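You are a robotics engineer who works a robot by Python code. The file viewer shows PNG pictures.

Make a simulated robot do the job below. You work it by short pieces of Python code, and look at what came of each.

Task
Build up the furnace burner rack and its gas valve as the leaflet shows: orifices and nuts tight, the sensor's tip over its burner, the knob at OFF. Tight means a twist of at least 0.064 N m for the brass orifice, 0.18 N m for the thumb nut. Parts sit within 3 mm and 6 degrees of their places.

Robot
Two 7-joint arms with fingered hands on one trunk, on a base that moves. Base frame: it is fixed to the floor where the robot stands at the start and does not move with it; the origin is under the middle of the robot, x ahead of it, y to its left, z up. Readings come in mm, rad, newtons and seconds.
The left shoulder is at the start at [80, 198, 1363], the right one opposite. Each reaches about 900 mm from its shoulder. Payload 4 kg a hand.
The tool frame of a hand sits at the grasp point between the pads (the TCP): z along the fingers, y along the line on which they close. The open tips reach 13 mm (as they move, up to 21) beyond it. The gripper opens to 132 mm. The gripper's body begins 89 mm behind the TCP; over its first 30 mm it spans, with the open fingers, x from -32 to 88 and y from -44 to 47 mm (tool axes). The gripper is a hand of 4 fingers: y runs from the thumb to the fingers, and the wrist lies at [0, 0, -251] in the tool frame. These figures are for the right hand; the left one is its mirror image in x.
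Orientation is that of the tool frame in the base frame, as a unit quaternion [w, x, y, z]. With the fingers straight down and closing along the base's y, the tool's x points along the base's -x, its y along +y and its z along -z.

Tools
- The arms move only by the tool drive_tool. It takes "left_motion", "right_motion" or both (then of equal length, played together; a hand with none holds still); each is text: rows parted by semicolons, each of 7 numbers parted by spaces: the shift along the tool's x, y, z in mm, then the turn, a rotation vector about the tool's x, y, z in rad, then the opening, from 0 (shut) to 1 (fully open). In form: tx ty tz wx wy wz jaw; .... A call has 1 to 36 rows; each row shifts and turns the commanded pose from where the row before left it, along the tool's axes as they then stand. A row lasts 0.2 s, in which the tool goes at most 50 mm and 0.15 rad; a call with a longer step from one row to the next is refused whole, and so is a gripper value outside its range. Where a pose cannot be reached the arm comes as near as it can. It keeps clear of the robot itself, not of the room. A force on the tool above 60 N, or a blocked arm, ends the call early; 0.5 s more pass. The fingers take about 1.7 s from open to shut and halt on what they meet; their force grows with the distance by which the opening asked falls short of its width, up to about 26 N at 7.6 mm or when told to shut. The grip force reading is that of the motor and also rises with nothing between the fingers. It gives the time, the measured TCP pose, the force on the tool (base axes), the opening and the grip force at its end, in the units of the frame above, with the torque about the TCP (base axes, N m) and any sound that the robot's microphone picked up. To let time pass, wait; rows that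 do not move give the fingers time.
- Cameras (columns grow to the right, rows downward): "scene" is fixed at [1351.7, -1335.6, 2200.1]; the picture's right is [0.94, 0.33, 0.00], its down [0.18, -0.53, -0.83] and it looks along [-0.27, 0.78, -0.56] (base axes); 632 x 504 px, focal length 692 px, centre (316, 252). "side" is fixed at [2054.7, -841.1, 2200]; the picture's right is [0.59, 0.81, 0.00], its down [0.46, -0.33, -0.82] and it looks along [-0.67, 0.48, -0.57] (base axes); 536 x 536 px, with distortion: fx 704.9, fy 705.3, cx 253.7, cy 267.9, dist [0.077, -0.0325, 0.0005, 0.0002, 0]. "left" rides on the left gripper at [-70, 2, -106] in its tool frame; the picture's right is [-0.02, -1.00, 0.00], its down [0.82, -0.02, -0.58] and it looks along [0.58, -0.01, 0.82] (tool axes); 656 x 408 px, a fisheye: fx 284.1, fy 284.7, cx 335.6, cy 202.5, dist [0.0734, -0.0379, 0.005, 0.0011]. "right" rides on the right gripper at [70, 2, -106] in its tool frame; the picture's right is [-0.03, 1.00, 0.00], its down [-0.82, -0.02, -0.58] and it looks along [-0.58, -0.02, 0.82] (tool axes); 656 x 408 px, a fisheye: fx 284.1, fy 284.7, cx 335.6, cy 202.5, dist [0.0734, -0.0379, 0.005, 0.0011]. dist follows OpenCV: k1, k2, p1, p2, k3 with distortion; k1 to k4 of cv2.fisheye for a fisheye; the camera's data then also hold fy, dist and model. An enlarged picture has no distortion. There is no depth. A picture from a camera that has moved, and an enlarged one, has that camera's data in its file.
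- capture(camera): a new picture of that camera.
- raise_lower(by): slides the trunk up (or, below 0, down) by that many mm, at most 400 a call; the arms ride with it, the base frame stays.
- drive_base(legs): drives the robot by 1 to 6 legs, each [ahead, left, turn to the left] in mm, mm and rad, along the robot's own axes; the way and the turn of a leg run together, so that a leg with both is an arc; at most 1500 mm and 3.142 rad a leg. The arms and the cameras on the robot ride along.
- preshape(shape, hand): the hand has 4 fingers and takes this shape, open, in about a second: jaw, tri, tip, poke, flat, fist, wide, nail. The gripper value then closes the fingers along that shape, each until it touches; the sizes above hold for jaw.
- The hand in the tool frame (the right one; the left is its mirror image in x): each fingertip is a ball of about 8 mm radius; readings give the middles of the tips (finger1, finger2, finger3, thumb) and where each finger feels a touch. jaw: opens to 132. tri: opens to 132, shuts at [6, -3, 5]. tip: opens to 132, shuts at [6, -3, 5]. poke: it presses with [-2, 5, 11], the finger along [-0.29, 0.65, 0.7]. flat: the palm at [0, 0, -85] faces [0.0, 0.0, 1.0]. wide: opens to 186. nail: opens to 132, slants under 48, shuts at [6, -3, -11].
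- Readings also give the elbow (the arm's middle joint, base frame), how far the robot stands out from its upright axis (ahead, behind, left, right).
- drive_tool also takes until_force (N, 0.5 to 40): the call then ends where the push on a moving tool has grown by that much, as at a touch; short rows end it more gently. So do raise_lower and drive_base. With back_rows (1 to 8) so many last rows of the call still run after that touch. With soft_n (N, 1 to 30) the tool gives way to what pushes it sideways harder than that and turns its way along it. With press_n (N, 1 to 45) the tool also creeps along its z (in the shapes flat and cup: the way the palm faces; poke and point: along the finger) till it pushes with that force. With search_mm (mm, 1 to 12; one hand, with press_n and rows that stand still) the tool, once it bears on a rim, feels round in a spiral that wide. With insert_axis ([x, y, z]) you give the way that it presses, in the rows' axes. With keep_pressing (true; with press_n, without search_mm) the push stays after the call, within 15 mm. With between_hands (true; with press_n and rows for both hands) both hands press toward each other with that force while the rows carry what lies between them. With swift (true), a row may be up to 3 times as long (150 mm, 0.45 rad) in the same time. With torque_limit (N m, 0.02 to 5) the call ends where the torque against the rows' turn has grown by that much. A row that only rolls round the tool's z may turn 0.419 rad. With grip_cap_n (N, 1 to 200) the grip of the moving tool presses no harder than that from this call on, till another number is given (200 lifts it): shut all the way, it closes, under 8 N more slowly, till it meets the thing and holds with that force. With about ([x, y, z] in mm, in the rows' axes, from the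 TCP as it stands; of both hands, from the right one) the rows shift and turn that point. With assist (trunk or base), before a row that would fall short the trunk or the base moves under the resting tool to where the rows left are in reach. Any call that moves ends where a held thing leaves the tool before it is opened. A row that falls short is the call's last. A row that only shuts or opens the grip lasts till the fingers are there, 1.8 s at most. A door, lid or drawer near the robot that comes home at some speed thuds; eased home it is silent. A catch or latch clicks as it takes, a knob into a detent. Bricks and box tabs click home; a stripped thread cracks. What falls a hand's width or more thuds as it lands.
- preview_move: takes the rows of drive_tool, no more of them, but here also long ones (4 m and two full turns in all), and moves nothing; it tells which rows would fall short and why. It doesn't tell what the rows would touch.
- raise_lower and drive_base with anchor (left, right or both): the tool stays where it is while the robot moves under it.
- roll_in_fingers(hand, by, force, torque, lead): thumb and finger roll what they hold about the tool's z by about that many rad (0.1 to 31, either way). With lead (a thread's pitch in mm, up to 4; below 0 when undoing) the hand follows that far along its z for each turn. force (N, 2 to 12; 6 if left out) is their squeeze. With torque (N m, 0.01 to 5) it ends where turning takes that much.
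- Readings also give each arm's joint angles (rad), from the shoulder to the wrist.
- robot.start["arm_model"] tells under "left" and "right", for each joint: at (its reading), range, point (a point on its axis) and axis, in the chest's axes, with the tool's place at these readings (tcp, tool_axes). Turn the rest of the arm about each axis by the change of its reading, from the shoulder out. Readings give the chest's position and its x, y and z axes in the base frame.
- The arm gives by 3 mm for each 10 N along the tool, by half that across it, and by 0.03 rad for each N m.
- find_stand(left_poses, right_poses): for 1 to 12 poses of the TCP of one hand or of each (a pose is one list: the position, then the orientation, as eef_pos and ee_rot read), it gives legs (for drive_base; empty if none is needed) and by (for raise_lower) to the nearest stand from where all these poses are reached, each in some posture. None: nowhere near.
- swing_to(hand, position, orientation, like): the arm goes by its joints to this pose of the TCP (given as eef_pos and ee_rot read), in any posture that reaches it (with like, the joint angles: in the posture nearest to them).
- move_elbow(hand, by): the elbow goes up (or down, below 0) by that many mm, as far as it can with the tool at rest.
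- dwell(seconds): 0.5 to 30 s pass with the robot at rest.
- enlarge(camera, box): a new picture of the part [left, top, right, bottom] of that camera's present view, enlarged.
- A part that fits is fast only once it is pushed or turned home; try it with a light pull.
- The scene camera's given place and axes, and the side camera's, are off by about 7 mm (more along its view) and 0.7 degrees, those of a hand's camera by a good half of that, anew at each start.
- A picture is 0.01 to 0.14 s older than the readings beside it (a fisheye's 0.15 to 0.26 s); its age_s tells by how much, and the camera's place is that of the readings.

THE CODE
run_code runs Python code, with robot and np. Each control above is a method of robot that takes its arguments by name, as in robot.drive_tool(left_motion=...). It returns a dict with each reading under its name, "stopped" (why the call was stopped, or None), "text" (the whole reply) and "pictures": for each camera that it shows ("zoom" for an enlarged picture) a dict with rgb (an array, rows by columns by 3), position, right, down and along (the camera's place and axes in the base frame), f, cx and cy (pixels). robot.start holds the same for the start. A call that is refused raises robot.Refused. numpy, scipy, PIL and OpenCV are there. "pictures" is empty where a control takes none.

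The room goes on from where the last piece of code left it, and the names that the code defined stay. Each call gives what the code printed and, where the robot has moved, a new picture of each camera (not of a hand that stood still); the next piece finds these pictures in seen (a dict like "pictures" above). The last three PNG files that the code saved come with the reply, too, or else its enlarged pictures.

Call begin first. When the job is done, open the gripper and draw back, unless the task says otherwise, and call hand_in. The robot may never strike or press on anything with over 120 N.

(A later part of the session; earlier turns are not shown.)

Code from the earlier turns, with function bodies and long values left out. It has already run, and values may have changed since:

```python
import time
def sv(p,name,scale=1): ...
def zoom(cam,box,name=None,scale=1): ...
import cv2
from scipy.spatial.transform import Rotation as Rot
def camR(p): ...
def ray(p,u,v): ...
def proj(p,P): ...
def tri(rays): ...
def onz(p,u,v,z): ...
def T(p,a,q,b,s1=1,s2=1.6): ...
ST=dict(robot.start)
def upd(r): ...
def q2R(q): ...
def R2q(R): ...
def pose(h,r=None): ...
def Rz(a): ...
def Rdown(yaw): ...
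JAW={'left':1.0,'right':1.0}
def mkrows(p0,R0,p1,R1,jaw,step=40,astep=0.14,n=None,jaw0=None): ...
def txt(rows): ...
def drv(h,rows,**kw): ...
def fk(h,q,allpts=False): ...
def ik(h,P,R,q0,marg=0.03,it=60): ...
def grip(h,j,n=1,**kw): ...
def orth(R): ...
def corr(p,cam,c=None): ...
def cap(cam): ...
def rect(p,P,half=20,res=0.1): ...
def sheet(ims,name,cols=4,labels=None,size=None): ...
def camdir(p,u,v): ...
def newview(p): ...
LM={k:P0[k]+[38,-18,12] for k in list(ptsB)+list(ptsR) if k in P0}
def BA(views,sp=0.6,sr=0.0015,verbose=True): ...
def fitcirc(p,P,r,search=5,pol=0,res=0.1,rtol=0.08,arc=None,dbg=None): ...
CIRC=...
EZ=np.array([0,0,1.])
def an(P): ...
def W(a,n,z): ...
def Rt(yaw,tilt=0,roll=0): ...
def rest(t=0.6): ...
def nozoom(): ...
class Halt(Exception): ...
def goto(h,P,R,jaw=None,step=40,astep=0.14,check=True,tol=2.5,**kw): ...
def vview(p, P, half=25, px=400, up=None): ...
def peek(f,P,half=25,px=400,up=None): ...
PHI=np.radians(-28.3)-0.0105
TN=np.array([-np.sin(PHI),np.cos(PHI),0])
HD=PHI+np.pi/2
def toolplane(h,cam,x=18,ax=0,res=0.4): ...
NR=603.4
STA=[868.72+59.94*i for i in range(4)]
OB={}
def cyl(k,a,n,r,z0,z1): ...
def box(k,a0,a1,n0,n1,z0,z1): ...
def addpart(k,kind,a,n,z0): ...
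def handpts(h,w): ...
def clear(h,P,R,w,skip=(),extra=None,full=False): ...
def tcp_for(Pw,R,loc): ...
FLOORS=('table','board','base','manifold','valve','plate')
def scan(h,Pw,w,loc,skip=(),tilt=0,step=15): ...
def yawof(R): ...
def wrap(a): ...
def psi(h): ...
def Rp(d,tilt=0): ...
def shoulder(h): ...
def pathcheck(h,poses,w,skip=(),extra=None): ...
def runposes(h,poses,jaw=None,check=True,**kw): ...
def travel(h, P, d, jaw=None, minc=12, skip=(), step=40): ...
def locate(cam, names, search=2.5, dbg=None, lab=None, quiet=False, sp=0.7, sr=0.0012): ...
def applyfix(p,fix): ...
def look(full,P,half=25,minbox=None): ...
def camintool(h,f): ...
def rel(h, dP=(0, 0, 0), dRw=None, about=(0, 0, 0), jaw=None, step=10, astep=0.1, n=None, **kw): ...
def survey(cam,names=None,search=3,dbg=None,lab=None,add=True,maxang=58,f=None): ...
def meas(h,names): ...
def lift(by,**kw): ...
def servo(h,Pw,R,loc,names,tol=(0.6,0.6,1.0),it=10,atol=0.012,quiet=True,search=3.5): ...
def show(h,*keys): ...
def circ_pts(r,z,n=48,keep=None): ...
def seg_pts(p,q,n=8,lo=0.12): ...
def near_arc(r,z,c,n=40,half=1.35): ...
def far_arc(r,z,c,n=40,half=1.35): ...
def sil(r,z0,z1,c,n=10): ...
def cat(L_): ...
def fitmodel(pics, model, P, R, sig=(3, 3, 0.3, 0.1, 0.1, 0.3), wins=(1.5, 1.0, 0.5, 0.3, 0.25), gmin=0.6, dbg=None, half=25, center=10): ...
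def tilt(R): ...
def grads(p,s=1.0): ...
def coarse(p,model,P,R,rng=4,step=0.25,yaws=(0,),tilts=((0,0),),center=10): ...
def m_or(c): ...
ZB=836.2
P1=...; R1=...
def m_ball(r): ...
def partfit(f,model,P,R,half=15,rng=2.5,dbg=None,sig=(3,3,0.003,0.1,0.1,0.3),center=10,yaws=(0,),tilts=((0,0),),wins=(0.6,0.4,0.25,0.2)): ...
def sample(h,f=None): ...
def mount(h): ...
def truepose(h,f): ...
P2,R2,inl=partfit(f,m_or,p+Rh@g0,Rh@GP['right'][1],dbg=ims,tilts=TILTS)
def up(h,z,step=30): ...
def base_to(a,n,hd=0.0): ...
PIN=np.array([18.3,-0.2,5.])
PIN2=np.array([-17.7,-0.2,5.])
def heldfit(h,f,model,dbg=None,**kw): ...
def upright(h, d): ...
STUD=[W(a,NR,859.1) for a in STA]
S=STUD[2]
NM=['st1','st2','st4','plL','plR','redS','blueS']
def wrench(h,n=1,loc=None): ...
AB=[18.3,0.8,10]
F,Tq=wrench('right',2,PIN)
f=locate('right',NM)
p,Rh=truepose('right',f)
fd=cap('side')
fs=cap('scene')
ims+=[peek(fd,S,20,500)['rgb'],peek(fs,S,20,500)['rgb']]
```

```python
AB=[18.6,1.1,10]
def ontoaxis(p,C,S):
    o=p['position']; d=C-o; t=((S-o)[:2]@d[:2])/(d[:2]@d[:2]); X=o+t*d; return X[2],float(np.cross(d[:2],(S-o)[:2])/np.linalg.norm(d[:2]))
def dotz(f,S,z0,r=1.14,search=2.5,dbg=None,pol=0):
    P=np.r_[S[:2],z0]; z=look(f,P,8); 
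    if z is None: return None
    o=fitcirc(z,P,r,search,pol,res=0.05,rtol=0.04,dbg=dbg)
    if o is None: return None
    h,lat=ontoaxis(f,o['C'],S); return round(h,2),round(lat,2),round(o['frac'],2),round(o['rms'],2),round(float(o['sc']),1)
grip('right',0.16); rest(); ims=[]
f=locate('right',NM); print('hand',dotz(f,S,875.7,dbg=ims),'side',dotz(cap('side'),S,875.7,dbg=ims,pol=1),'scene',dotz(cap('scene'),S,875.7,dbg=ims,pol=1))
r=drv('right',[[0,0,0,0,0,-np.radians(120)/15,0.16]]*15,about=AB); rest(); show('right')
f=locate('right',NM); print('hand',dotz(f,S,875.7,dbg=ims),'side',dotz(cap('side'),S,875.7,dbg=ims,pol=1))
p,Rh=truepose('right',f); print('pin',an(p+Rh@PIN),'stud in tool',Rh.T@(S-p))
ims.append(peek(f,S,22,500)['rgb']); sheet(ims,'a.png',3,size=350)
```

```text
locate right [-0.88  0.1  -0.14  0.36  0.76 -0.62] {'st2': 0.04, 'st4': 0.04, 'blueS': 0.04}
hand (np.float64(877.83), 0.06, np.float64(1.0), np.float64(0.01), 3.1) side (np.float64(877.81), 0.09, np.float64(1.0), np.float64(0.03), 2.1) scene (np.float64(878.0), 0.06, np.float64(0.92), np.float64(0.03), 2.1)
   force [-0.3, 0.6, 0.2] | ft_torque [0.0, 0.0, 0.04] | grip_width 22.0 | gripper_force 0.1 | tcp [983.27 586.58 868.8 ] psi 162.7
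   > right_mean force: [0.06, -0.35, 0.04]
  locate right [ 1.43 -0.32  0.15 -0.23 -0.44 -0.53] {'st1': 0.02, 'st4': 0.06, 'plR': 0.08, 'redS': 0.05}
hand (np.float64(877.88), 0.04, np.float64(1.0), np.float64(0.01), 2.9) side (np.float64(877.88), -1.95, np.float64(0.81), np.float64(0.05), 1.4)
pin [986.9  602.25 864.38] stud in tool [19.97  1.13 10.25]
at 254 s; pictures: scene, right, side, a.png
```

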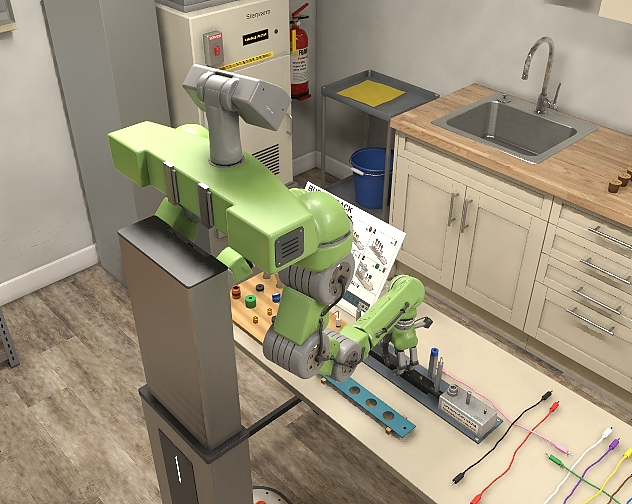

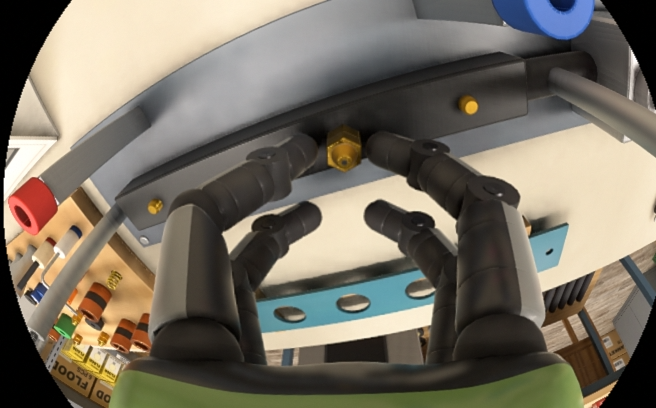

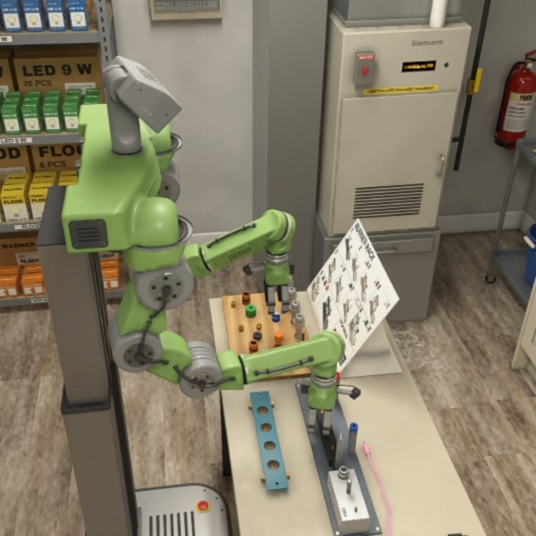

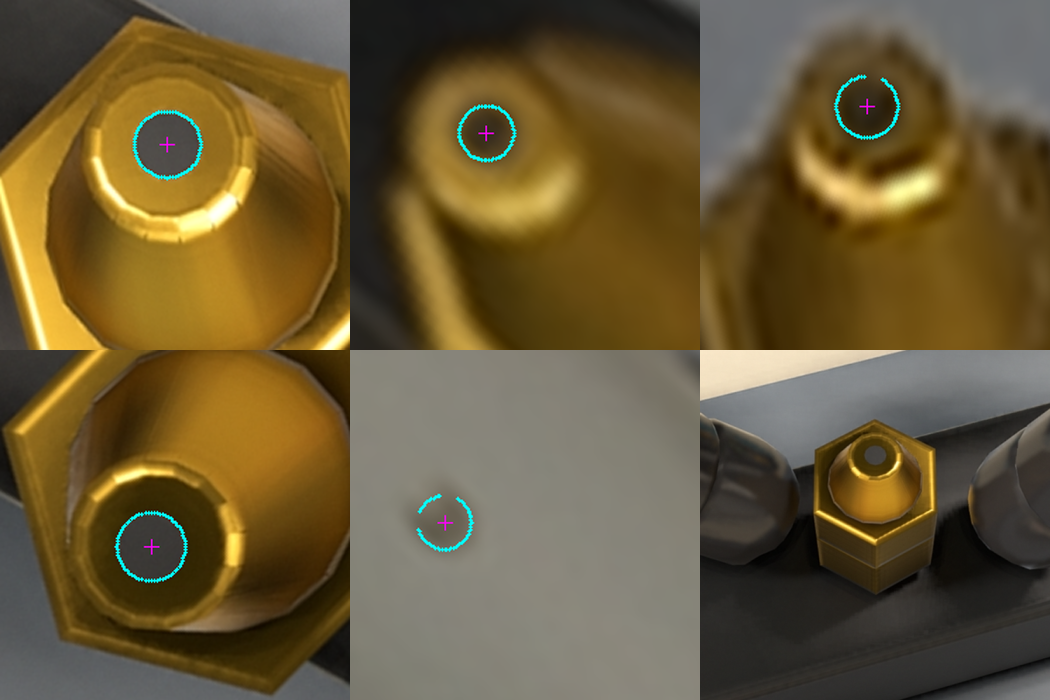

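```python
def hexang(f,S,zb,dbg=None):
    P=np.r_[S[:2],zb]; z=look(f,P+[0,0,10],20)
    P,R,sc=coarse(z,m_or,P,np.eye(3),0.5,yaws=np.radians(np.arange(-30,30,2)))
    P,R,inl=fitmodel([z],m_or,P,R,sig=(1,1,0.003,0.001,0.001,0.3),wins=(0.4,0.25,0.2),dbg=dbg,half=15)
    return round((np.degrees(np.arctan2(R[1,0],R[0,0])-PHI)+30)%60-30,1),round(inl,2)
def turn(h,deg,ab,jaw,per=0.12,**kw):
    # deg>0: clockwise seen from above (tightening)
    n=int(np.ceil(abs(np.radians(deg))/per)); return drv(h,[[0,0,0,0,0,np.radians(deg)/n,jaw]]*n,about=list(map(float,ab)),**kw)
def centre(h,S,zpin,loc,names,tol=0.6,it=3,ztol=1.0):
    for i in range(it+1):
        rest(0.5); f=locate(h,names,quiet=True,search=3); p,Rh=truepose(h,f); e=np.r_[S[:2],zpin]-(p+Rh@np.array(loc,float))
        tl=np.cross(Rh[:,2],-EZ)
        if f['n']<2 and np.linalg.norm(e)<2: print('  few landmarks'); return f
        if (np.linalg.norm(e[:2])<tol and abs(e[2])<ztol and np.linalg.norm(tl)<0.012) or i==it: print('  centred',Rh.T@e,'it',i); return f
        rel(h,e*0.85,Rot.from_rotvec(tl*0.8).as_matrix() if np.linalg.norm(tl)>0.008 else None,loc,step=4)
LOC=[18.5,0.7,5]
f=centre('right',S,855.85+11,LOC,NM); print('hex',hexang(f,S,855.85))
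grip('right',0,grip_cap_n=12); show('right'); print(ST['time_s'])
r=turn('right',120,AB,0,press_n=2,torque_limit=0.07); show('right')
F,Tq=wrench('right',3,AB); print('F',an(F),'T',an(Tq))
grip('right',0.16); rest(); ims=[]
f=locate('right',NM); print('hand',dotz(f,S,877.5),'side',dotz(cap('side'),S,877.5,pol=1),'scene',dotz(cap('scene'),S,877.5,pol=1),'hex',hexang(f,S,855.5,ims))
sheet(ims,'a.png')
```

```text
centred [ 0.15  0.27 -0.17] it 1
hex (np.float64(-15.5), np.float64(1.0))
   force [0.5, 1.0, 0.7] | ft_torque [0.01, 0.0, 0.0] | grip_width 9.4 | gripper_force 0.0 | tcp [984.04 586.21 870.7 ] psi 162.6
   > right_mean force: [-0.11, 0.35, -0.03]
   > right joints allow a turn about the tool's z of: [4.887, -1.222]
256.7
   force [-1.4, 1.4, 2.6] | ft_torque [-0.01, 0.0, 0.0] | grip_width 7.6 | gripper_force 12.1 | tcp [978.47 619.68 868.6 ] psi 42.5
   > right_touch: [[18.3, 8.8, 3.4], -, -, [18.3, -6.1, 3.9]]
   > right joints allow a turn about the tool's z of: [2.793, -3.316]
F [-1.57  0.26  2.13] T [-0.02 -0.02  0.02]
  locate right [-0.22  0.69 -0.68  0.13  0.12  0.11] {'st4': 0.02, 'blueS': 0.02}
hand (np.float64(877.31), -0.04, np.float64(1.0), np.float64(0.01), 3.0) side (np.float64(877.53), 0.06, np.float64(1.0), np.float64(0.02), 2.2) scene (np.float64(877.53), 0.02, np.float64(1.0), np.float64(0.07), 2.3) hex (np.float64(-13.8), np.float64(0.98))
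at 264 s; pictures: scene, right, side, a.png
```

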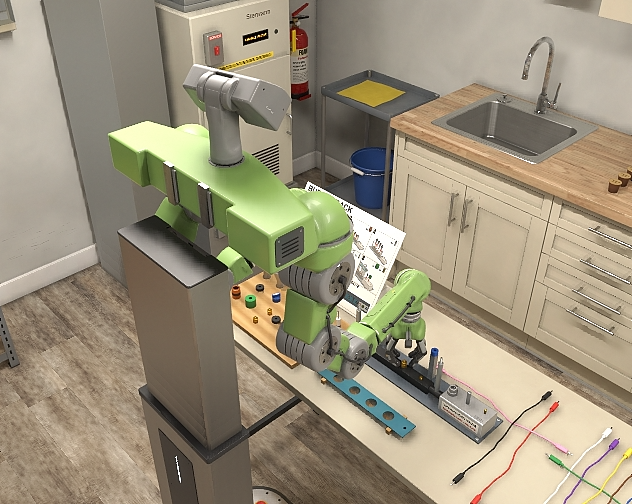

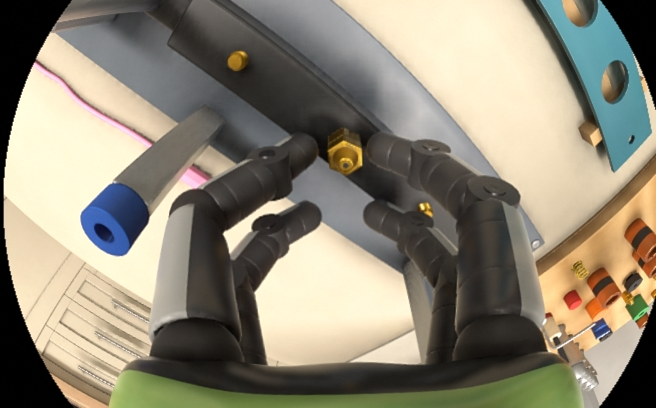

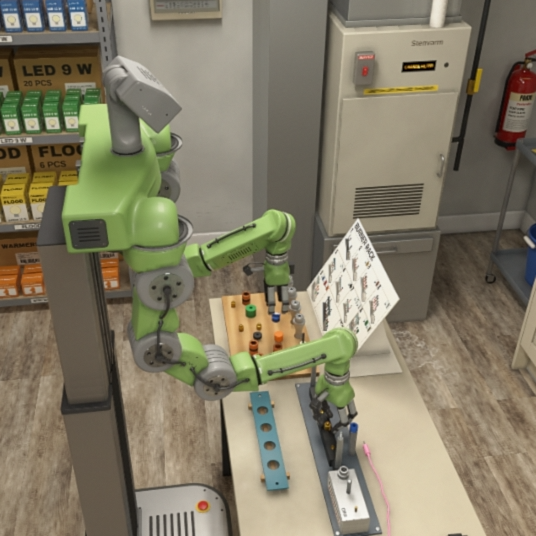

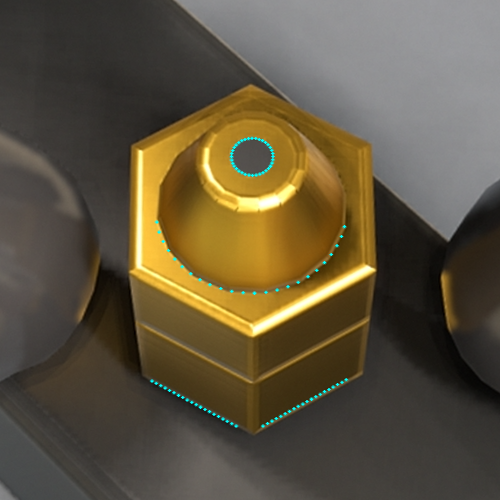

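```python
def close(h,cap_n,j=0):
    grip(h,j,grip_cap_n=cap_n)
    for i in range(6):
        rest(0.5)
        if ST[h+'_gripper_force']>0.7*min(cap_n,24): break
def tz(h,ab,n=3):
    F,Tq=wrench(h,n,ab); return float(Tq[2]),an(F)
def strokes(h,S,zd,deg,ab,names,nmax,back=True,cap_n=12,lim=0.07,op=0.16,per=0.12,pitch=1.25,hgrip=11):
    loc=[ab[0],ab[1]-0.3,5]
    for i in range(nmax):
        if back or i: turn(h,-deg,ab,op,per=0.14)
        f=centre(h,S,zd-22+hgrip,loc,names); h0=hexang(f,S,zd-22)[0]; ps0=psi(h)
        close(h,cap_n); r=turn(h,deg,ab,0,per=per,press_n=2,torque_limit=lim); st=r['stopped']
        t,F=tz(h,ab); done=np.degrees(wrap(np.radians(ps0-psi(h))))
        if st or t>0.045: print('  turned %.0f torque %.3f F'%(done,t),F,'-> holding'); return zd-pitch*done/360,True
        grip(h,op); rest(0.5); f=locate(h,names,quiet=True); zd-=pitch*done/360
        d=dotz(f,S,zd,search=1.5); h1=hexang(f,S,zd-22)[0]; slip=(h1-(h0-done)+30)%60-30
        print('stroke',i,'turned %.0f slip %.1f torque %.3f'%(done,slip,t),'F',F,'dot',d[0],d[1],'pred %.2f'%zd,'psi %.0f'%psi(h))
        if d[2]>0.8 and abs(d[0]-zd)<1: zd=0.5*(zd+d[0])
        if abs(slip)>12: return zd,False
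    return zd,False
t=time.time(); zd,hit=strokes('right',S,877.45,120,AB,['st1','st2','st4','plR','redS','blueS'],6); print(zd,hit,time.time()-t); nozoom()
```

```text
centred [ 0.09 -0.18 -0.53] it 1
stroke 0 turned 120 slip 0.1 torque 0.013 F [-1.59 -0.57  1.92] dot 876.99 0.11 pred 877.03 psi 43
  centred [0.13 0.33 0.37] it 3
stroke 1 turned 120 slip -0.1 torque 0.017 F [-0.63 -0.4   1.71] dot 876.66 0.07 pred 876.60 psi 43
  centred [ 0.51 -0.28 -0.5 ] it 1
stroke 2 turned 120 slip 0.7 torque 0.011 F [-2.81  0.31  1.37] dot 876.29 0.09 pred 876.21 psi 42
  centred [-0.02  0.24 -0.18] it 1
stroke 3 turned 120 slip -0.7 torque -0.001 F [-1.17 -0.45  1.59] dot 875.76 0.07 pred 875.83 psi 42
  centred [ 0.16  0.05 -0.46] it 1
stroke 4 turned 120 slip 0.1 torque 0.003 F [-0.72  0.04  1.41] dot 875.52 0.1 pred 875.38 psi 42
  centred [ 0.14  0.4  -0.81] it 1
stroke 5 turned 120 slip -0.7 torque 0.025 F [-0.36  1.75  1.97] dot 874.97 0.0 pred 875.03 psi 42
875.001836265737 False 380.56086134910583
at 351 s; pictures: scene, side, n.png
```

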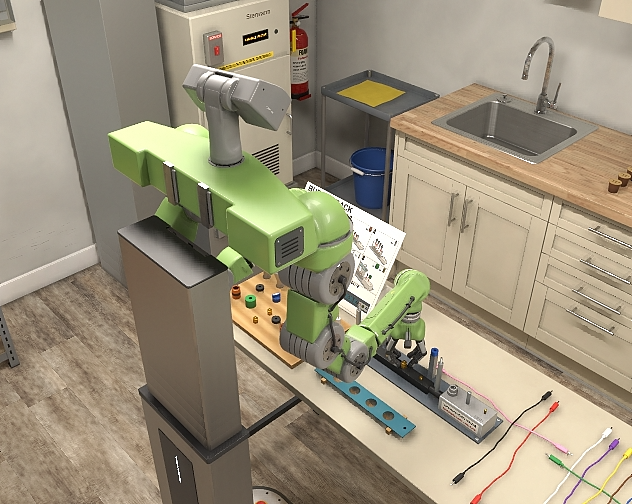

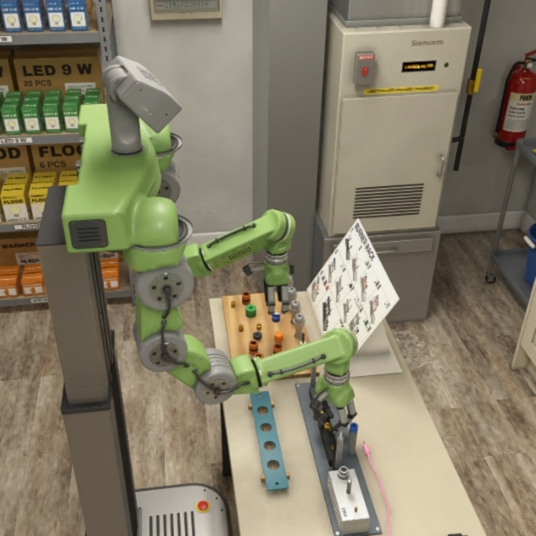

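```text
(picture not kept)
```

```python
print(ST['right_joint angles'], ST['chest position'])
f=locate('right',NM); ims=[]
for ff,Sx in((f,STUD[3]),(cap('scene'),STUD[3]),(cap('side'),STUD[3])):
    q=peek(ff,Sx-[0,0,4],9,450); im=q['rgb'].copy()
    for zz,col in((851,(255,0,0)),(852,(0,255,0)),(853,(0,255,255))):
        C=np.r_[Sx[:2],zz]
        for u,v in proj(q,C+near_arc(4,0,ff['position']-C,14,1.2)[0]): cv2.circle(im,(int(round(u)),int(round(v))),1,col,-1)
    ims.append((255*(im/255.)**0.7).astype(np.uint8))
sheet(ims,'a.png')
```

```text
[-0.171, -0.084, 0.553, 1.257, 2.396, 2.143, 0.265] [811.2, -283.5, 1407.3]
  locate right [-1.01 -0.79 -0.13  0.31  1.26 -0.09] {'st2': 0.05, 'st4': 0.03, 'blueS': 0.07}
at 351 s; pictures: a.png
```

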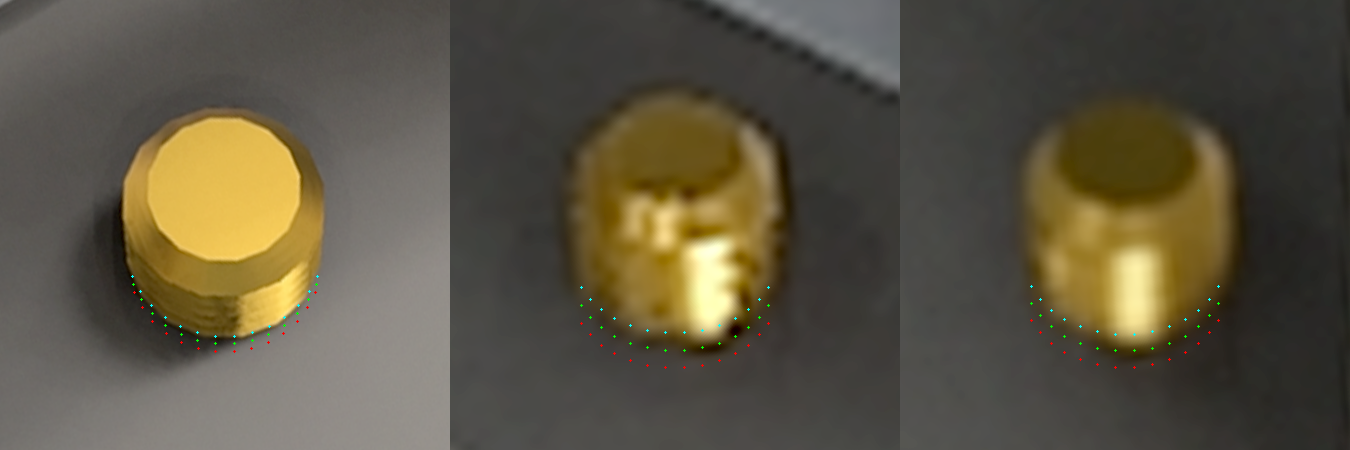

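```python
ZM=852.1; NM3=['st2','st4','plR','blueS','st1']
zd,hit=strokes('right',S,zd,120,AB,NM3,1)
if not hit: zd,hit=strokes('right',S,zd,120,AB,NM3,3,per=0.06)
print(zd,hit); show('right'); nozoom()
```

```text
STOP: stopped in row 15 (right hand): the force on the tool passed its limit at 62 N (the readings are from after the stop); the commanded pose is now the measured one
  centred [-0.38 -0.17  0.87] it 2
stroke 0 turned 120 slip 21.1 torque 0.033 F [-0.61 -0.37  1.82] dot 874.56 0.07 pred 874.59 psi 31
  STOP: stopped in row 2 (right hand): the force on the tool passed its limit at 62 N (the readings are from after the stop); the commanded pose is now the measured one
  centred [-0.35 -0.47  0.05] it 3
  STOP: stopped in row 10 (right hand): the torque grew by the amount asked; the commanded pose is now the measured one
  turned 30 torque 0.093 F [-1.59 -1.21 -0.04] -> holding
874.4675810374183 True
   force [-2.3, -1.3, 0.2] | ft_torque [-0.02, 0.02, 0.1] | grip_width 6.1 | gripper_force 11.9 | tcp [973.14 596.64 866.7 ] psi 116.0
   > right_mean force: [-2.4, -0.42, -0.13]
   > right_touch: [[18.3, 8.0, 5.1], -, -, [18.9, -5.4, 4.3]]
   > stops so far: 2, the hardest at 62 N
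at 386 s; hardest force stop 62 N; pictures: scene, right, side, n.png
```

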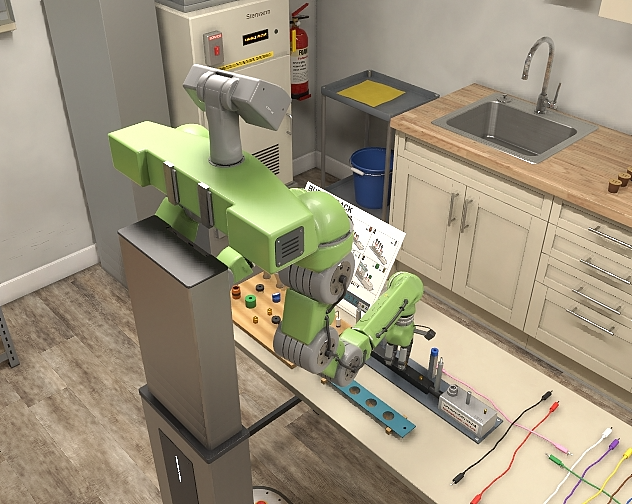

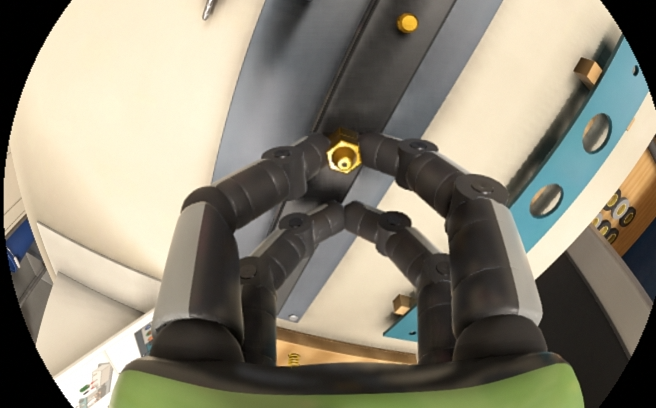

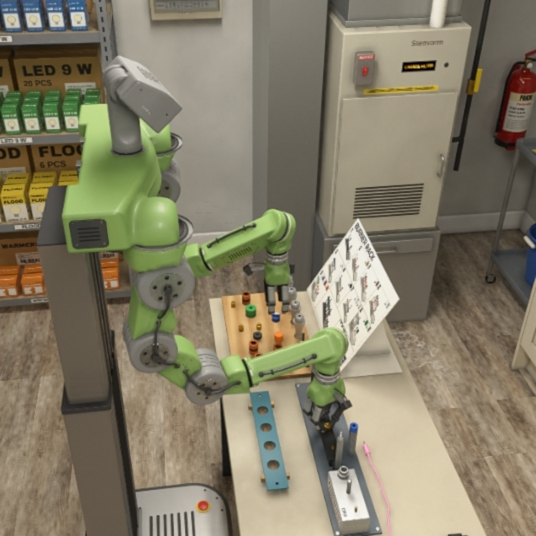

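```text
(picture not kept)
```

```python
print(ST['text'])
print([round(tz('right',AB,3)[0],3) for i in range(3)])
f=locate('right',NM3+['redS']); ims=[]
print(dotz(f,S,874.4),hexang(f,S,852.4,ims)); p,Rh=truepose('right',f); print('pin',an(p+Rh@PIN),'tilt',tilt(-Rh))
fd=cap('side');fs=cap('scene'); ims+=[(255*(peek(ff,S,45,500)['rgb']/255.)**0.7).astype(np.uint8) for ff in(fd,fs)]
sheet(ims,'a.png')
```

```text
time_s: 385.6
left_eef_pos: [828.6, 138.8, 1006.1]
left_ee_rot: [0.0, 0.862, 0.506, 0.001]
left_force: [-0.3, 0.7, 0.5]
left_mean force: [0.23, 0.28, 0.15]
left_ft_torque: [0.02, 0.0, -0.02]
left_grip_width: 40.4
left_gripper_force: 0.0
left_shape: jaw
left_fingertips: [[-18.3, 27.3, 4.6], [17.6, 29.0, 4.8], [18.1, -28.0, 4.6], [-18.1, -28.5, 5.4]]
left_joint angles: [-0.024, -0.747, 1.309, 1.447, 1.133, -2.681, -0.421]
left_elbow: [680.7, -112.1, 1163.9]
right_eef_pos: [1140.3, 52.0, 866.7]
right_ee_rot: [0.001, 1.0, -0.025, -0.001]
right_force: [-2.3, -1.3, 0.2]
right_mean force: [-2.4, -0.42, -0.13]
right_ft_torque: [-0.02, 0.02, 0.1]
right_grip_width: 6.1
right_gripper_force: 11.9
right_shape: tip
right_fingertips: [[17.8, 12.7, 5.4], [-18.0, 5.0, 3.5], [-18.0, -4.5, 3.9], [17.4, -10.7, 5.1]]
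right_touch: [[18.3, 8.0, 5.1], -, -, [18.9, -5.4, 4.3]]
right_joint angles: [-0.19, -0.216, 0.686, 1.244, 2.412, 2.124, -0.993]
right_elbow: [1045.6, -237.9, 1107.4]
trunk travel left (down, up): [-817.0, 23.0]
robot x, y, heading: [812.3, -286.3, 1.068]
stands out: [516.0, 275.0, 275.0, 277.0]
chest position: [813.2, -283.3, 1407.0]
chest axes: [[0.4812, 0.8766, -0.0012], [-0.8766, 0.4812, -0.0004], [0.0002, 0.0012, 1.0]]
stops so far: 2, the hardest at 62 N
[0.111, 0.098, 0.067]
  locate right [ 0.19 -0.29  0.07 -0.1  -0.07  0.02] {'st4': 0.01}
(np.float64(875.16), 0.23, np.float64(1.0), np.float64(0.01), 3.9) (np.float64(5.4), np.float64(1.0))
pin [988.66 604.88 863.72] tilt [0.17 0.03]
at 390 s; pictures: scene, side, a.png
```

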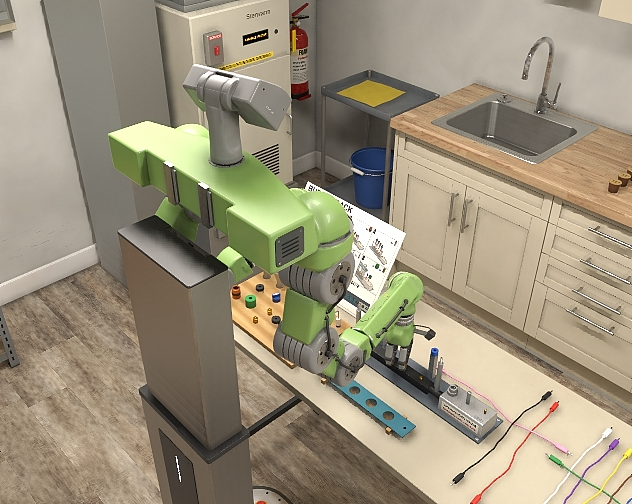

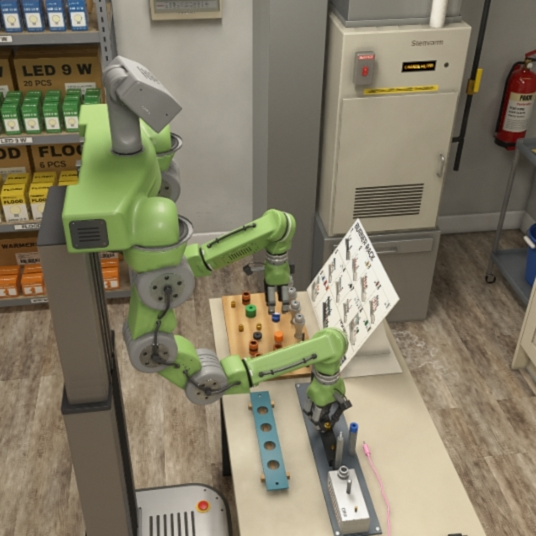

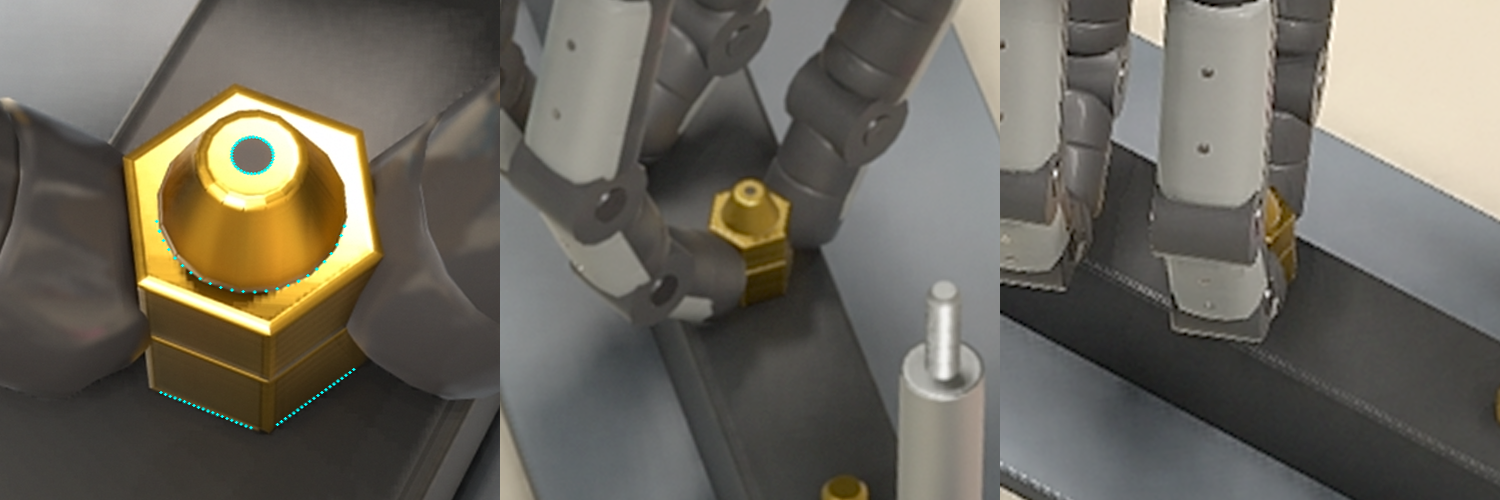

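```python
print('side',dotz(cap('side'),S,874.4,pol=1))
def hexnow(h,S,zb):
    f=cap(h); z=look(f,np.r_[S[:2],zb+10],20); P,R,sc=coarse(z,m_or,np.r_[S[:2],zb],np.eye(3),2.5,yaws=np.radians(np.arange(-30,30,3)))
    P,R,inl=fitmodel([z],m_or,P,R,sig=(1,1,0.003,0.001,0.001,0.3),wins=(0.4,0.25,0.2)); return round((np.degrees(np.arctan2(R[1,0],R[0,0])-PHI)+30)%60-30,1)
for i in range(4):
    t,F=tz('right',AB,8); print('psi %.1f torque %.3f'%(psi('right'),t),F,'hex',hexnow('right',S,852.3))
    if t>0.115 or i==3: break
    r=turn('right',2.5,AB,0,per=0.02,torque_limit=0.08)
nozoom()
```

```text
side (np.float64(874.63), 0.05, np.float64(1.0), np.float64(0.02), 2.3)
psi 115.9 torque 0.061 [-0.58 -1.81  0.13] hex 5.3
psi 113.4 torque 0.115 [-0.13 -2.28  1.59] hex 4.5
at 399 s; pictures: scene, side, n.png
```

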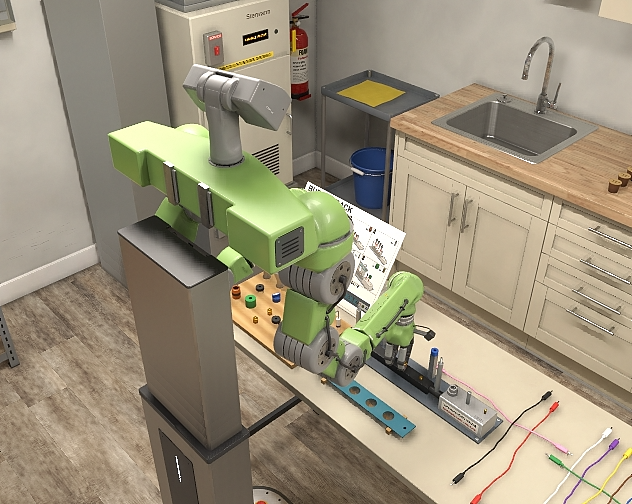

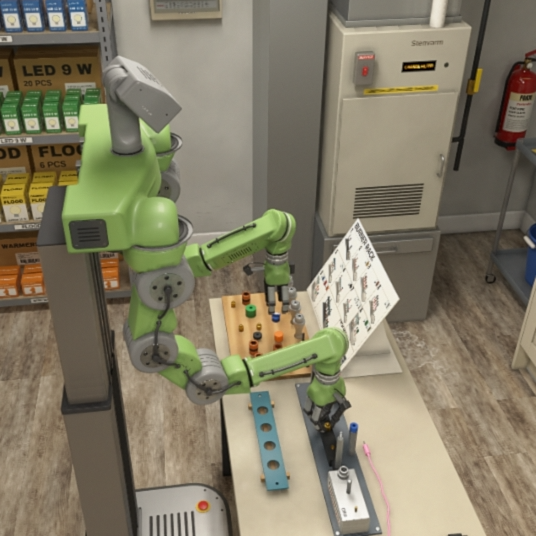

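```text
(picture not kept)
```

```python
def drv(h,rows,**kw):
    r=upd(robot.drive_tool(**{h+'_motion':txt(rows)},**kw)); JAW[h]=rows[-1][6]
    if r['stopped']:
        if 'passed its limit' in r['stopped'] or 'block' in r['stopped']: raise Halt(r['stopped'])
        print('  STOP:',r['stopped'][:110])
    for l in r['text'].split('\n'):
        if 'out of reach' in l or 'crack' in l or 'thud' in l or 'click' in l or 'sound' in l or 'heard' in l: print('  !!',l)
    return r
grip('right',0.16); rest(); f=locate('right',NM3); print('hex',hexang(f,S,852.4), 'side',dotz(cap('side'),S,874.4,pol=1))
rel('right',[0,0,25],step=4,until_force=6); up('right',1000); rest()
print(ST['right_joint angles'],ST['chest position'])
f=locate('right',NM3+['redS']); fd=cap('side');fs=cap('scene')
print(dotz(f,S,874.4),dotz(fd,S,874.4,pol=1),dotz(fs,S,874.4,pol=1))
sheet([(255*(peek(ff,S+[0,0,2],18,450)['rgb']/255.)**0.7).astype(np.uint8) for ff in(f,fd,fs)],'a.png')
addpart('o3','or',STA[2],NR,ZM); LM['o3']=np.r_[S[:2],874.5]; CIRC['o3']=(1.14,0); CIRC.pop('st3')
```

```text
locate right [ 0.11  0.27 -0.22 -0.   -0.24  0.55] {'st2': 0.05, 'st4': 0.03, 'st1': 0.05}
hex (np.float64(4.2), np.float64(1.0)) side (np.float64(874.63), 0.03, np.float64(1.0), np.float64(0.02), 2.3)
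[-0.192, -0.354, 1.133, 1.203, 2.061, 2.62, -1.295] [812.8, -282.7, 1413.8]
  locate right [-0.39 -0.3  -0.09 -0.14  0.43  0.66] {'st4': 0.07, 'plR': 0.05, 'st1': 0.06}
(np.float64(874.96), -0.04, np.float64(1.0), np.float64(0.01), 3.9) (np.float64(874.63), 0.04, np.float64(1.0), np.float64(0.02), 2.4) (np.float64(874.62), 0.08, np.float64(0.92), np.float64(0.04), 2.1)
at 405 s; pictures: scene, right, side, a.png
```

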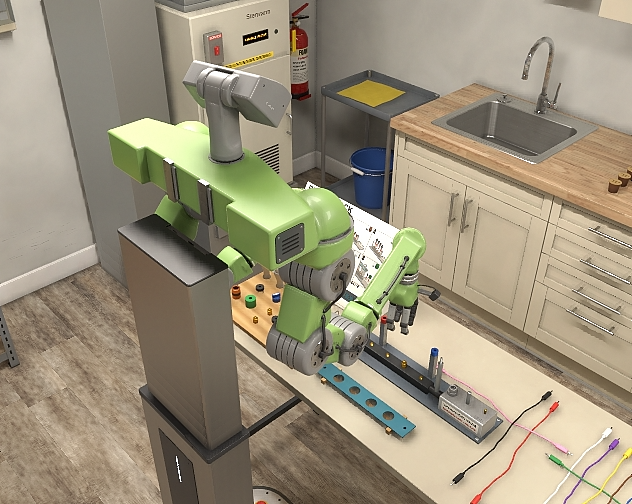

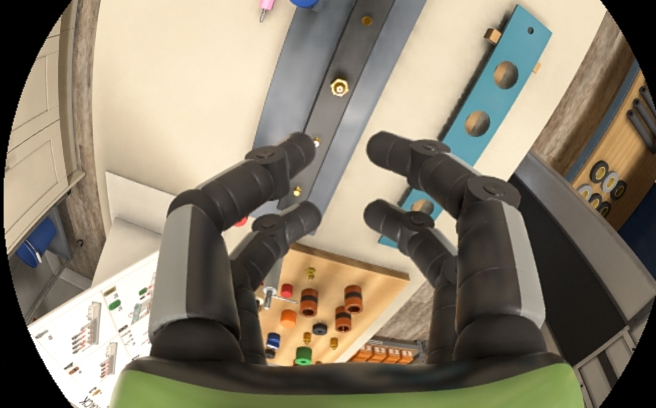

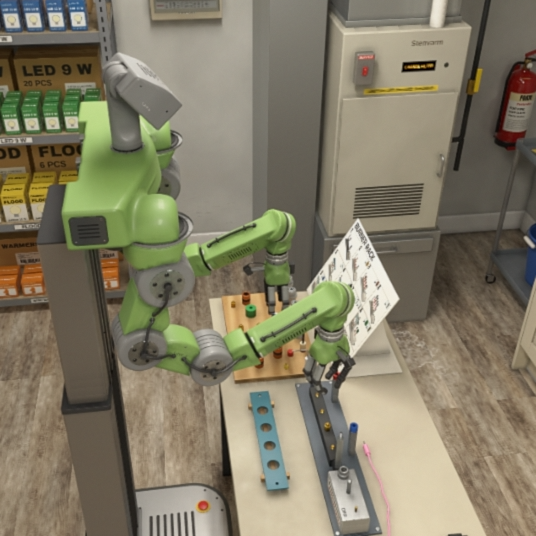

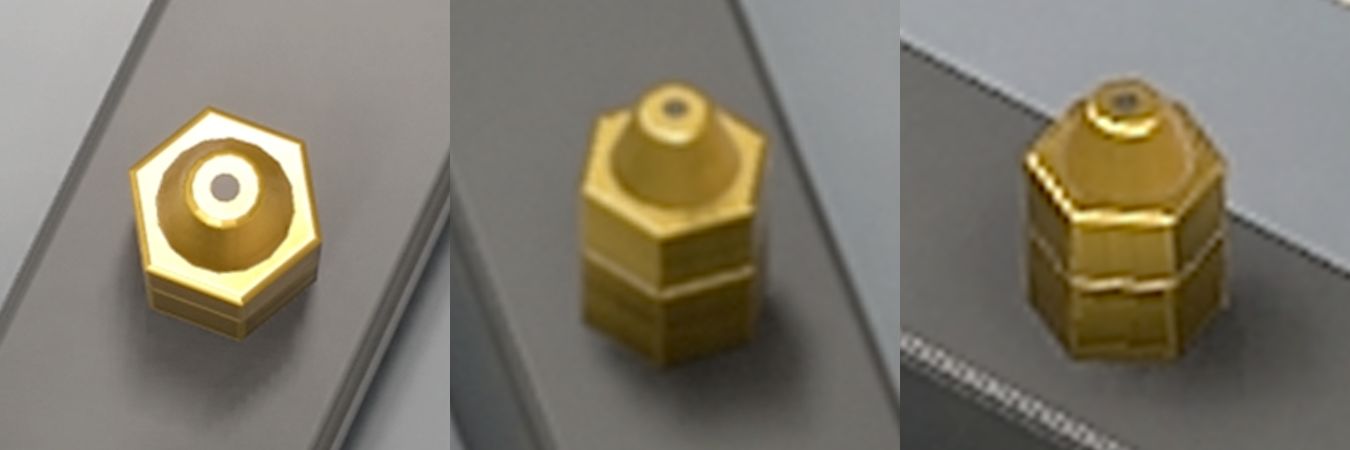

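```python
LM['o3'][2]=874.6
OB['manifold']=[('b',838,1080,589,618,800,852.3)]
def scan2(h,Pw,w,loc,rng,skip=(),tilt=0,floors=FLOORS):
    s=''
    for d in rng:
        R=Rt(HD+np.radians(d),np.radians(tilt)); k,c=clear(h,tcp_for(Pw,R,loc),R,w,skip=tuple(skip)+tuple(floors)); s+='%d:%.0f%s '%(d,c,k[0] if c<8 else '')
    print('tilt',tilt,s)
for tl in(-30,-20,-10,0,10,20,30,45):
    scan2('right',W(STA[0],NR,ZM+12.5),21,PIN2,range(0,95,5),tilt=tl,floors=('table','base','plate','valve','board') if tl else FLOORS)
print()
for tl in(0,):
    scan2('right',W(STA[3],NR,ZM+12.5),21,PIN2,range(-90,5,5),tilt=tl)
    scan2('right',W(STA[1],NR,ZM+12.5),21,PIN2,range(-40,180,10),tilt=tl)
for k in('oA','oB','oC'): print(k); scan2('right',np.r_[LM[k][:2],ZB+12.5],22,PIN2,range(-180,180,10),skip=[k])
print(Rt(HD,0.3)[:,2]@TN)
```

```text
tilt -30 0:3p 5:4m 10:4m 15:3m 20:0m 25:-2m 30:-5m 35:-8m 40:-10m 45:-13m 50:-14m 55:-14m 60:-14m 65:-14m 70:-14m 75:-13m 80:-10m 85:-7m 90:-4m 
tilt -20 0:-1p 5:3p 10:4m 15:4m 20:3m 25:0m 30:-2m 35:-5m 40:-8m 45:-8m 50:-8m 55:-8m 60:-8m 65:-8m 70:-8m 75:-8m 80:-8m 85:-7m 90:-5r 
tilt -10 0:-7p 5:-3p 10:1p 15:4m 20:4m 25:3m 30:1m 35:-1m 40:-2m 45:-2m 50:-2m 55:-2m 60:-2m 65:-2m 70:-2m 75:-2m 80:-4r 85:-7r 90:-11r 
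tilt 0 0:-10p 5:-9p 10:-6p 15:-2p 20:2p 25:6p 30:8 35:11 40:14 45:14 50:11 55:8r 60:4r 65:0r 70:-4r 75:-8r 80:-12r 85:-16r 90:-19r 
tilt 10 0:-6p 5:-9p 10:-11p 15:-9p 20:-6p 25:-3p 30:-3p 35:-4p 40:-3p 45:-0p 50:1r 55:-3r 60:-7r 65:-9r 70:-13r 75:-16r 80:-19r 85:-15r 90:-11r 
tilt 20 0:0p 5:-4p 10:-8p 15:-11p 20:-12p 25:-10p 30:-9p 35:-8p 40:-7p 45:-10p 50:-12p 55:-12r 60:-14r 65:-17r 70:-19r 75:-16r 80:-12r 85:-8r 90:-4r 
tilt 30 0:-7p 5:-4p 10:-3p 15:-7p 20:-11p 25:-15p 30:-15p 35:-14p 40:-14p 45:-15p 50:-16p 55:-16p 60:-17r 65:-18r 70:-14r 75:-10r 80:-9p 85:-9p 90:-11r 
tilt 45 0:-7p 5:-9p 10:-10p 15:-9p 20:-8p 25:-10p 30:-14p 35:-15p 40:-13p 45:-12p 50:-14r 55:-18r 60:-16r 65:-12r 70:-10r 75:-12p 80:-12r 85:-13r 90:-12r 

tilt 0 -90:-19b -85:-16b -80:-12b -75:-8b -70:-4b -65:0b -60:1o -55:-0o -50:-1o -45:-2o -40:-1o -35:1o -30:4o -25:7p -20:3p -15:-1p -10:-5p -5:-8p 0:-9p 
tilt 0 -40:9 -30:11 -20:15 -10:20 0:19 10:20 20:19 30:13 40:7o 50:4o 60:2o 70:4o 80:9 90:14 100:9 110:4o 120:1o 130:-1o 140:-1o 150:4o 160:8 170:0r 
oA
tilt 0 -180:-12s -170:-6s -160:-1s -150:-8s -140:-15s -130:-19s -120:-19s -110:-14s -100:-7s -90:-8s -80:-13s -70:-13s -60:-11s -50:-5s -40:1s -30:8s -20:13 -10:18 0:22 10:22 20:18 30:15 40:13 50:13 60:11 70:6s 80:0s 90:-4s 100:-7s 110:-8s 120:-6s 130:-2s 140:-8s 150:-14s 160:-18s 170:-17s 
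oB
tilt 0 -180:-3n -170:0n -160:-0o -150:-4o -140:-6o -130:-4o -120:2o -110:10 -100:7o -90:6o -80:6g -70:4g -60:7g -50:13 -40:19 -30:18 -20:18 -10:21 0:26 10:23 20:19 30:17 40:16 50:16 60:17 70:13 80:7n 90:2n 100:-1n 110:-2n 120:1n 130:3o 140:-1o 150:-3o 160:-2n 170:-3n 
oC
tilt 0 -180:-2n -170:0n -160:4n -150:8 -140:10 -130:5g -120:3g -110:-2k -100:-6k -90:-5k -80:1k -70:8 -60:8k -50:2o -40:-2o -30:-3o -20:-0o -10:0n 0:1n 10:3n 20:-3n 30:-9n 40:-10n 50:-10n 60:-10n 70:-6n 80:-4n 90:-10n 100:-10n 110:-10n 120:-10n 130:-6n 140:-0n 150:-2n 160:-3n 170:-3n 
-0.29552020666133955
at 405 s; pictures: none, as the robot has not moved
```

```python
def scan3(h,Pw,w,loc,rng,tl=0,ro=0,floors=('table','base','plate','valve','board')):
    s=''
    for d in rng:
        R=Rt(HD+np.radians(d),np.radians(tl),np.radians(ro)); o=clear(h,tcp_for(Pw,R,loc),R,w,skip=floors,full=True); o=[x for x in o if x[0]!='manifold' or x[1]<3.5]; k,c=o[0]; s+='%d:%.0f%s '%(d,c,k[0] if c<8 else '')
    print('w',w,'tilt',tl,'roll',ro,s)
P4=W(STA[3],NR,ZM+13)
for w in(12,20):
    for tl in(-5,0,5,10): scan3('right',P4,w,PIN,range(105,170,5),tl)
print()
for w in(12,20):
    for tl in(0,5): scan3('right',P4,w,PIN2,range(-75,-10,5),tl)
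print()
for ro in(-6,6): scan3('right',P4,20,PIN,range(105,170,5),0,ro)
print('raised 6'); scan3('right',P4+[0,0,6],20,PIN,range(105,170,5))
print('stud1'); scan3('right',W(STA[0],NR,ZM+13),20,PIN,range(-170,-105,5)); scan3('right',W(STA[0],NR,ZM+13),20,PIN2,range(10,75,5))
```

```text
w 12 tilt -5 roll 0 105:-11b 110:-8b 115:-4b 120:-1b 125:3b 130:6b 135:10 140:7p 145:4p 150:2p 155:1p 160:0p 165:-3p 
w 12 tilt 0 roll 0 105:-7b 110:-3b 115:1b 120:4o 125:5o 130:6o 135:8 140:10 145:13 150:10 155:7p 160:4p 165:0p 
w 12 tilt 5 roll 0 105:-3b 110:1b 115:2m 120:2m 125:2m 130:2m 135:2m 140:3m 145:11 150:15 155:12 160:8p 165:4p 
w 12 tilt 10 roll 0 105:-2m 110:-2m 115:-2m 120:-2m 125:-2m 130:-2m 135:-1m 140:-0m 145:2m 150:13 155:15 160:11 165:8p 
w 20 tilt -5 roll 0 105:-12b 110:-8b 115:-4b 120:-1b 125:3b 130:6o 135:7o 140:7p 145:4p 150:2p 155:1p 160:-1p 165:-4p 
w 20 tilt 0 roll 0 105:-7b 110:-3b 115:1b 120:2o 125:2o 130:4o 135:5o 140:8o 145:10 150:10 155:7p 160:3p 165:-1p 
w 20 tilt 5 roll 0 105:-3b 110:1b 115:1o 120:1o 125:1o 130:2m 135:2m 140:2m 145:3m 150:12 155:11 160:7p 165:3p 
w 20 tilt 10 roll 0 105:-2m 110:-2m 115:-2m 120:-2m 125:-2m 130:-2m 135:-2m 140:-1m 145:0m 150:2m 155:14 160:10 165:7p 

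w 12 tilt 0 roll 0 -75:-8b -70:-4b -65:0b -60:2o -55:1o -50:0o -45:1o -40:2o -35:5o -30:8 -25:7p -20:3p -15:-0p 
w 12 tilt 5 roll 0 -75:-12b -70:-8b -65:-5b -60:-1b -55:2b -50:3o -45:3o -40:4o -35:4p -30:3p -25:2p -20:-1p -15:-4p 
w 20 tilt 0 roll 0 -75:-8b -70:-4b -65:0b -60:1o -55:0o -50:-1o -45:-1o -40:-1o -35:2o -30:5o -25:7p -20:3p -15:-1p 
w 20 tilt 5 roll 0 -75:-12b -70:-9b -65:-5b -60:-1b -55:2o -50:1o -45:1o -40:2o -35:4o -30:3p -25:2p -20:-1p -15:-5p 

w 20 tilt 0 roll -6 105:-7b 110:-3b 115:1b 120:1o 125:1o 130:2o 135:3o 140:3m 145:3m 150:3m 155:3m 160:3m 165:2p 
w 20 tilt 0 roll 6 105:-6b 110:-3b 115:-1p 120:2p 125:3m 130:3m 135:3m 140:3m 145:3m 150:3m 155:3m 160:-1p 165:-4p 
raised 6
w 20 tilt 0 roll 0 105:-7b 110:-3b 115:1b 120:4o 125:5o 130:6o 135:8 140:11 145:13 150:11 155:7p 160:3p 165:-1p 
stud1
w 20 tilt 0 roll 0 -170:-5p -165:-1p -160:3p -155:7p -150:10 -145:12 -140:15 -135:15 -130:12 -125:8 -120:4r -115:1r -110:-3r 
w 20 tilt 0 roll 0 10:-6p 15:-2p 20:2p 25:6p 30:8 35:11 40:14 45:14 50:11 55:8r 60:4r 65:0r 70:-4r
at 405 s; pictures: none, as the robot has not moved
```

```python
ZB=836.1
def near_lm(h,kmax=4,skip=()):
    f=cap(h); o=[]
    for k in CIRC:
        if k in skip: continue
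        d=LM[k]-f['position']; dist=np.linalg.norm(d); u,v=proj(f,LM[k])
        if np.degrees(np.arccos(d@f['along']/dist))>58 or -d[2]/dist<0.4 or not(25<u<631 and 15<v<340): continue
        # hidden by own fingers?
        p,R=pose(h); S_=handpts(h,max(0,ST[h+'_grip_width'])); C=p+S_[:,:3]@R.T-f['position']; m=S_[:,2]>-100; t=C[m]@d/dist
        if (np.linalg.norm(C[m]-np.outer(t,d/dist),axis=1)-S_[m,3]-CIRC[k][0]*t/dist).min()<0.5: continue
        o.append((dist*(1.6 if k[:2] in('sl','nu') else 1),k))
    return [k for _,k in sorted(o)[:kmax]]
_locate0=locate
def locate(cam,names=None,search=3,skip=(),kmax=4,**kw):
    if names is None: names=near_lm(cam,kmax,skip)
    return _locate0(cam,names,search=search,**kw)
def fit_standing(f,model,P,zb,yaws=(0,),rng=3,dbg=None,half=15,center=10,R=None):
    return partfit(f,model,np.r_[P[:2],zb],np.eye(3) if R is None else R,half=half,rng=rng,dbg=dbg,sig=(3,3,0.003,0.001,0.001,0.3),yaws=yaws,center=center)
def yaw_an(R): return np.degrees(np.arctan2(R[1,0],R[0,0])-PHI)
travel('right',W(900,480,1010),170)
base_to(720,135)
k='oB'; travel('right',tcp_for(np.r_[LM[k][:2],ZB+90],Rp(180),PIN),180,jaw=0.17); rest()
f=locate('right'); ims=[]
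P1,R1,inl=fit_standing(f,m_or,LM[k],ZB,np.radians(np.arange(-30,30,3)),dbg=ims); print(an(P1),an(LM[k]),yaw_an(R1),inl)
Pc,Rc,inl=fit_standing(f,m_or,LM['oC'],ZB,np.radians(np.arange(-30,30,3)),dbg=ims); print(an(Pc),yaw_an(Rc),inl)
print(ST['right_joint angles'],ST['chest position']); sheet(ims,'a.png')
```

```text
base [713.82 135.7    0.  ] 0.002 None
Traceback (most recent call last):
  File "code54", line 22, in <module>
    k='oB'; travel('right',tcp_for(np.r_[LM[k][:2],ZB+90],Rp(180),PIN),180,jaw=0.17); rest()
            ~~~~~~^^^^^^^^^^^^^^^^^^^^^^^^^^^^^^^^^^^^^^^^^^^^^^^^^^^^^^^^^^^^^^^^^^
  File "code27", line 39, in travel
    r=runposes(h,poses,jaw)
  File "code27", line 20, in runposes
    if 'short' in t: raise Halt('PREVIEW '+t[:420])
                     ^^^^^^^^^^^^^^^^^^^^^^^^^^^^^^
Halt: PREVIEW right hand would fall short: row 5, 6 (row 5: the arm would meet the other arm; short by 25.0 mm and 0.017 rad; no clear posture reaches the last pose from here; it does with the base 71.0 mm ahead and 71.0 to the left; it does with the tool turned by [0.122, 0.227, 0.0] rad about the base axes; with assist the robot looks for a place from which the rows are in reach)
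right fingertips at the last pose, as now bent (b
at 409 s; pictures: scene, right, left, side
```

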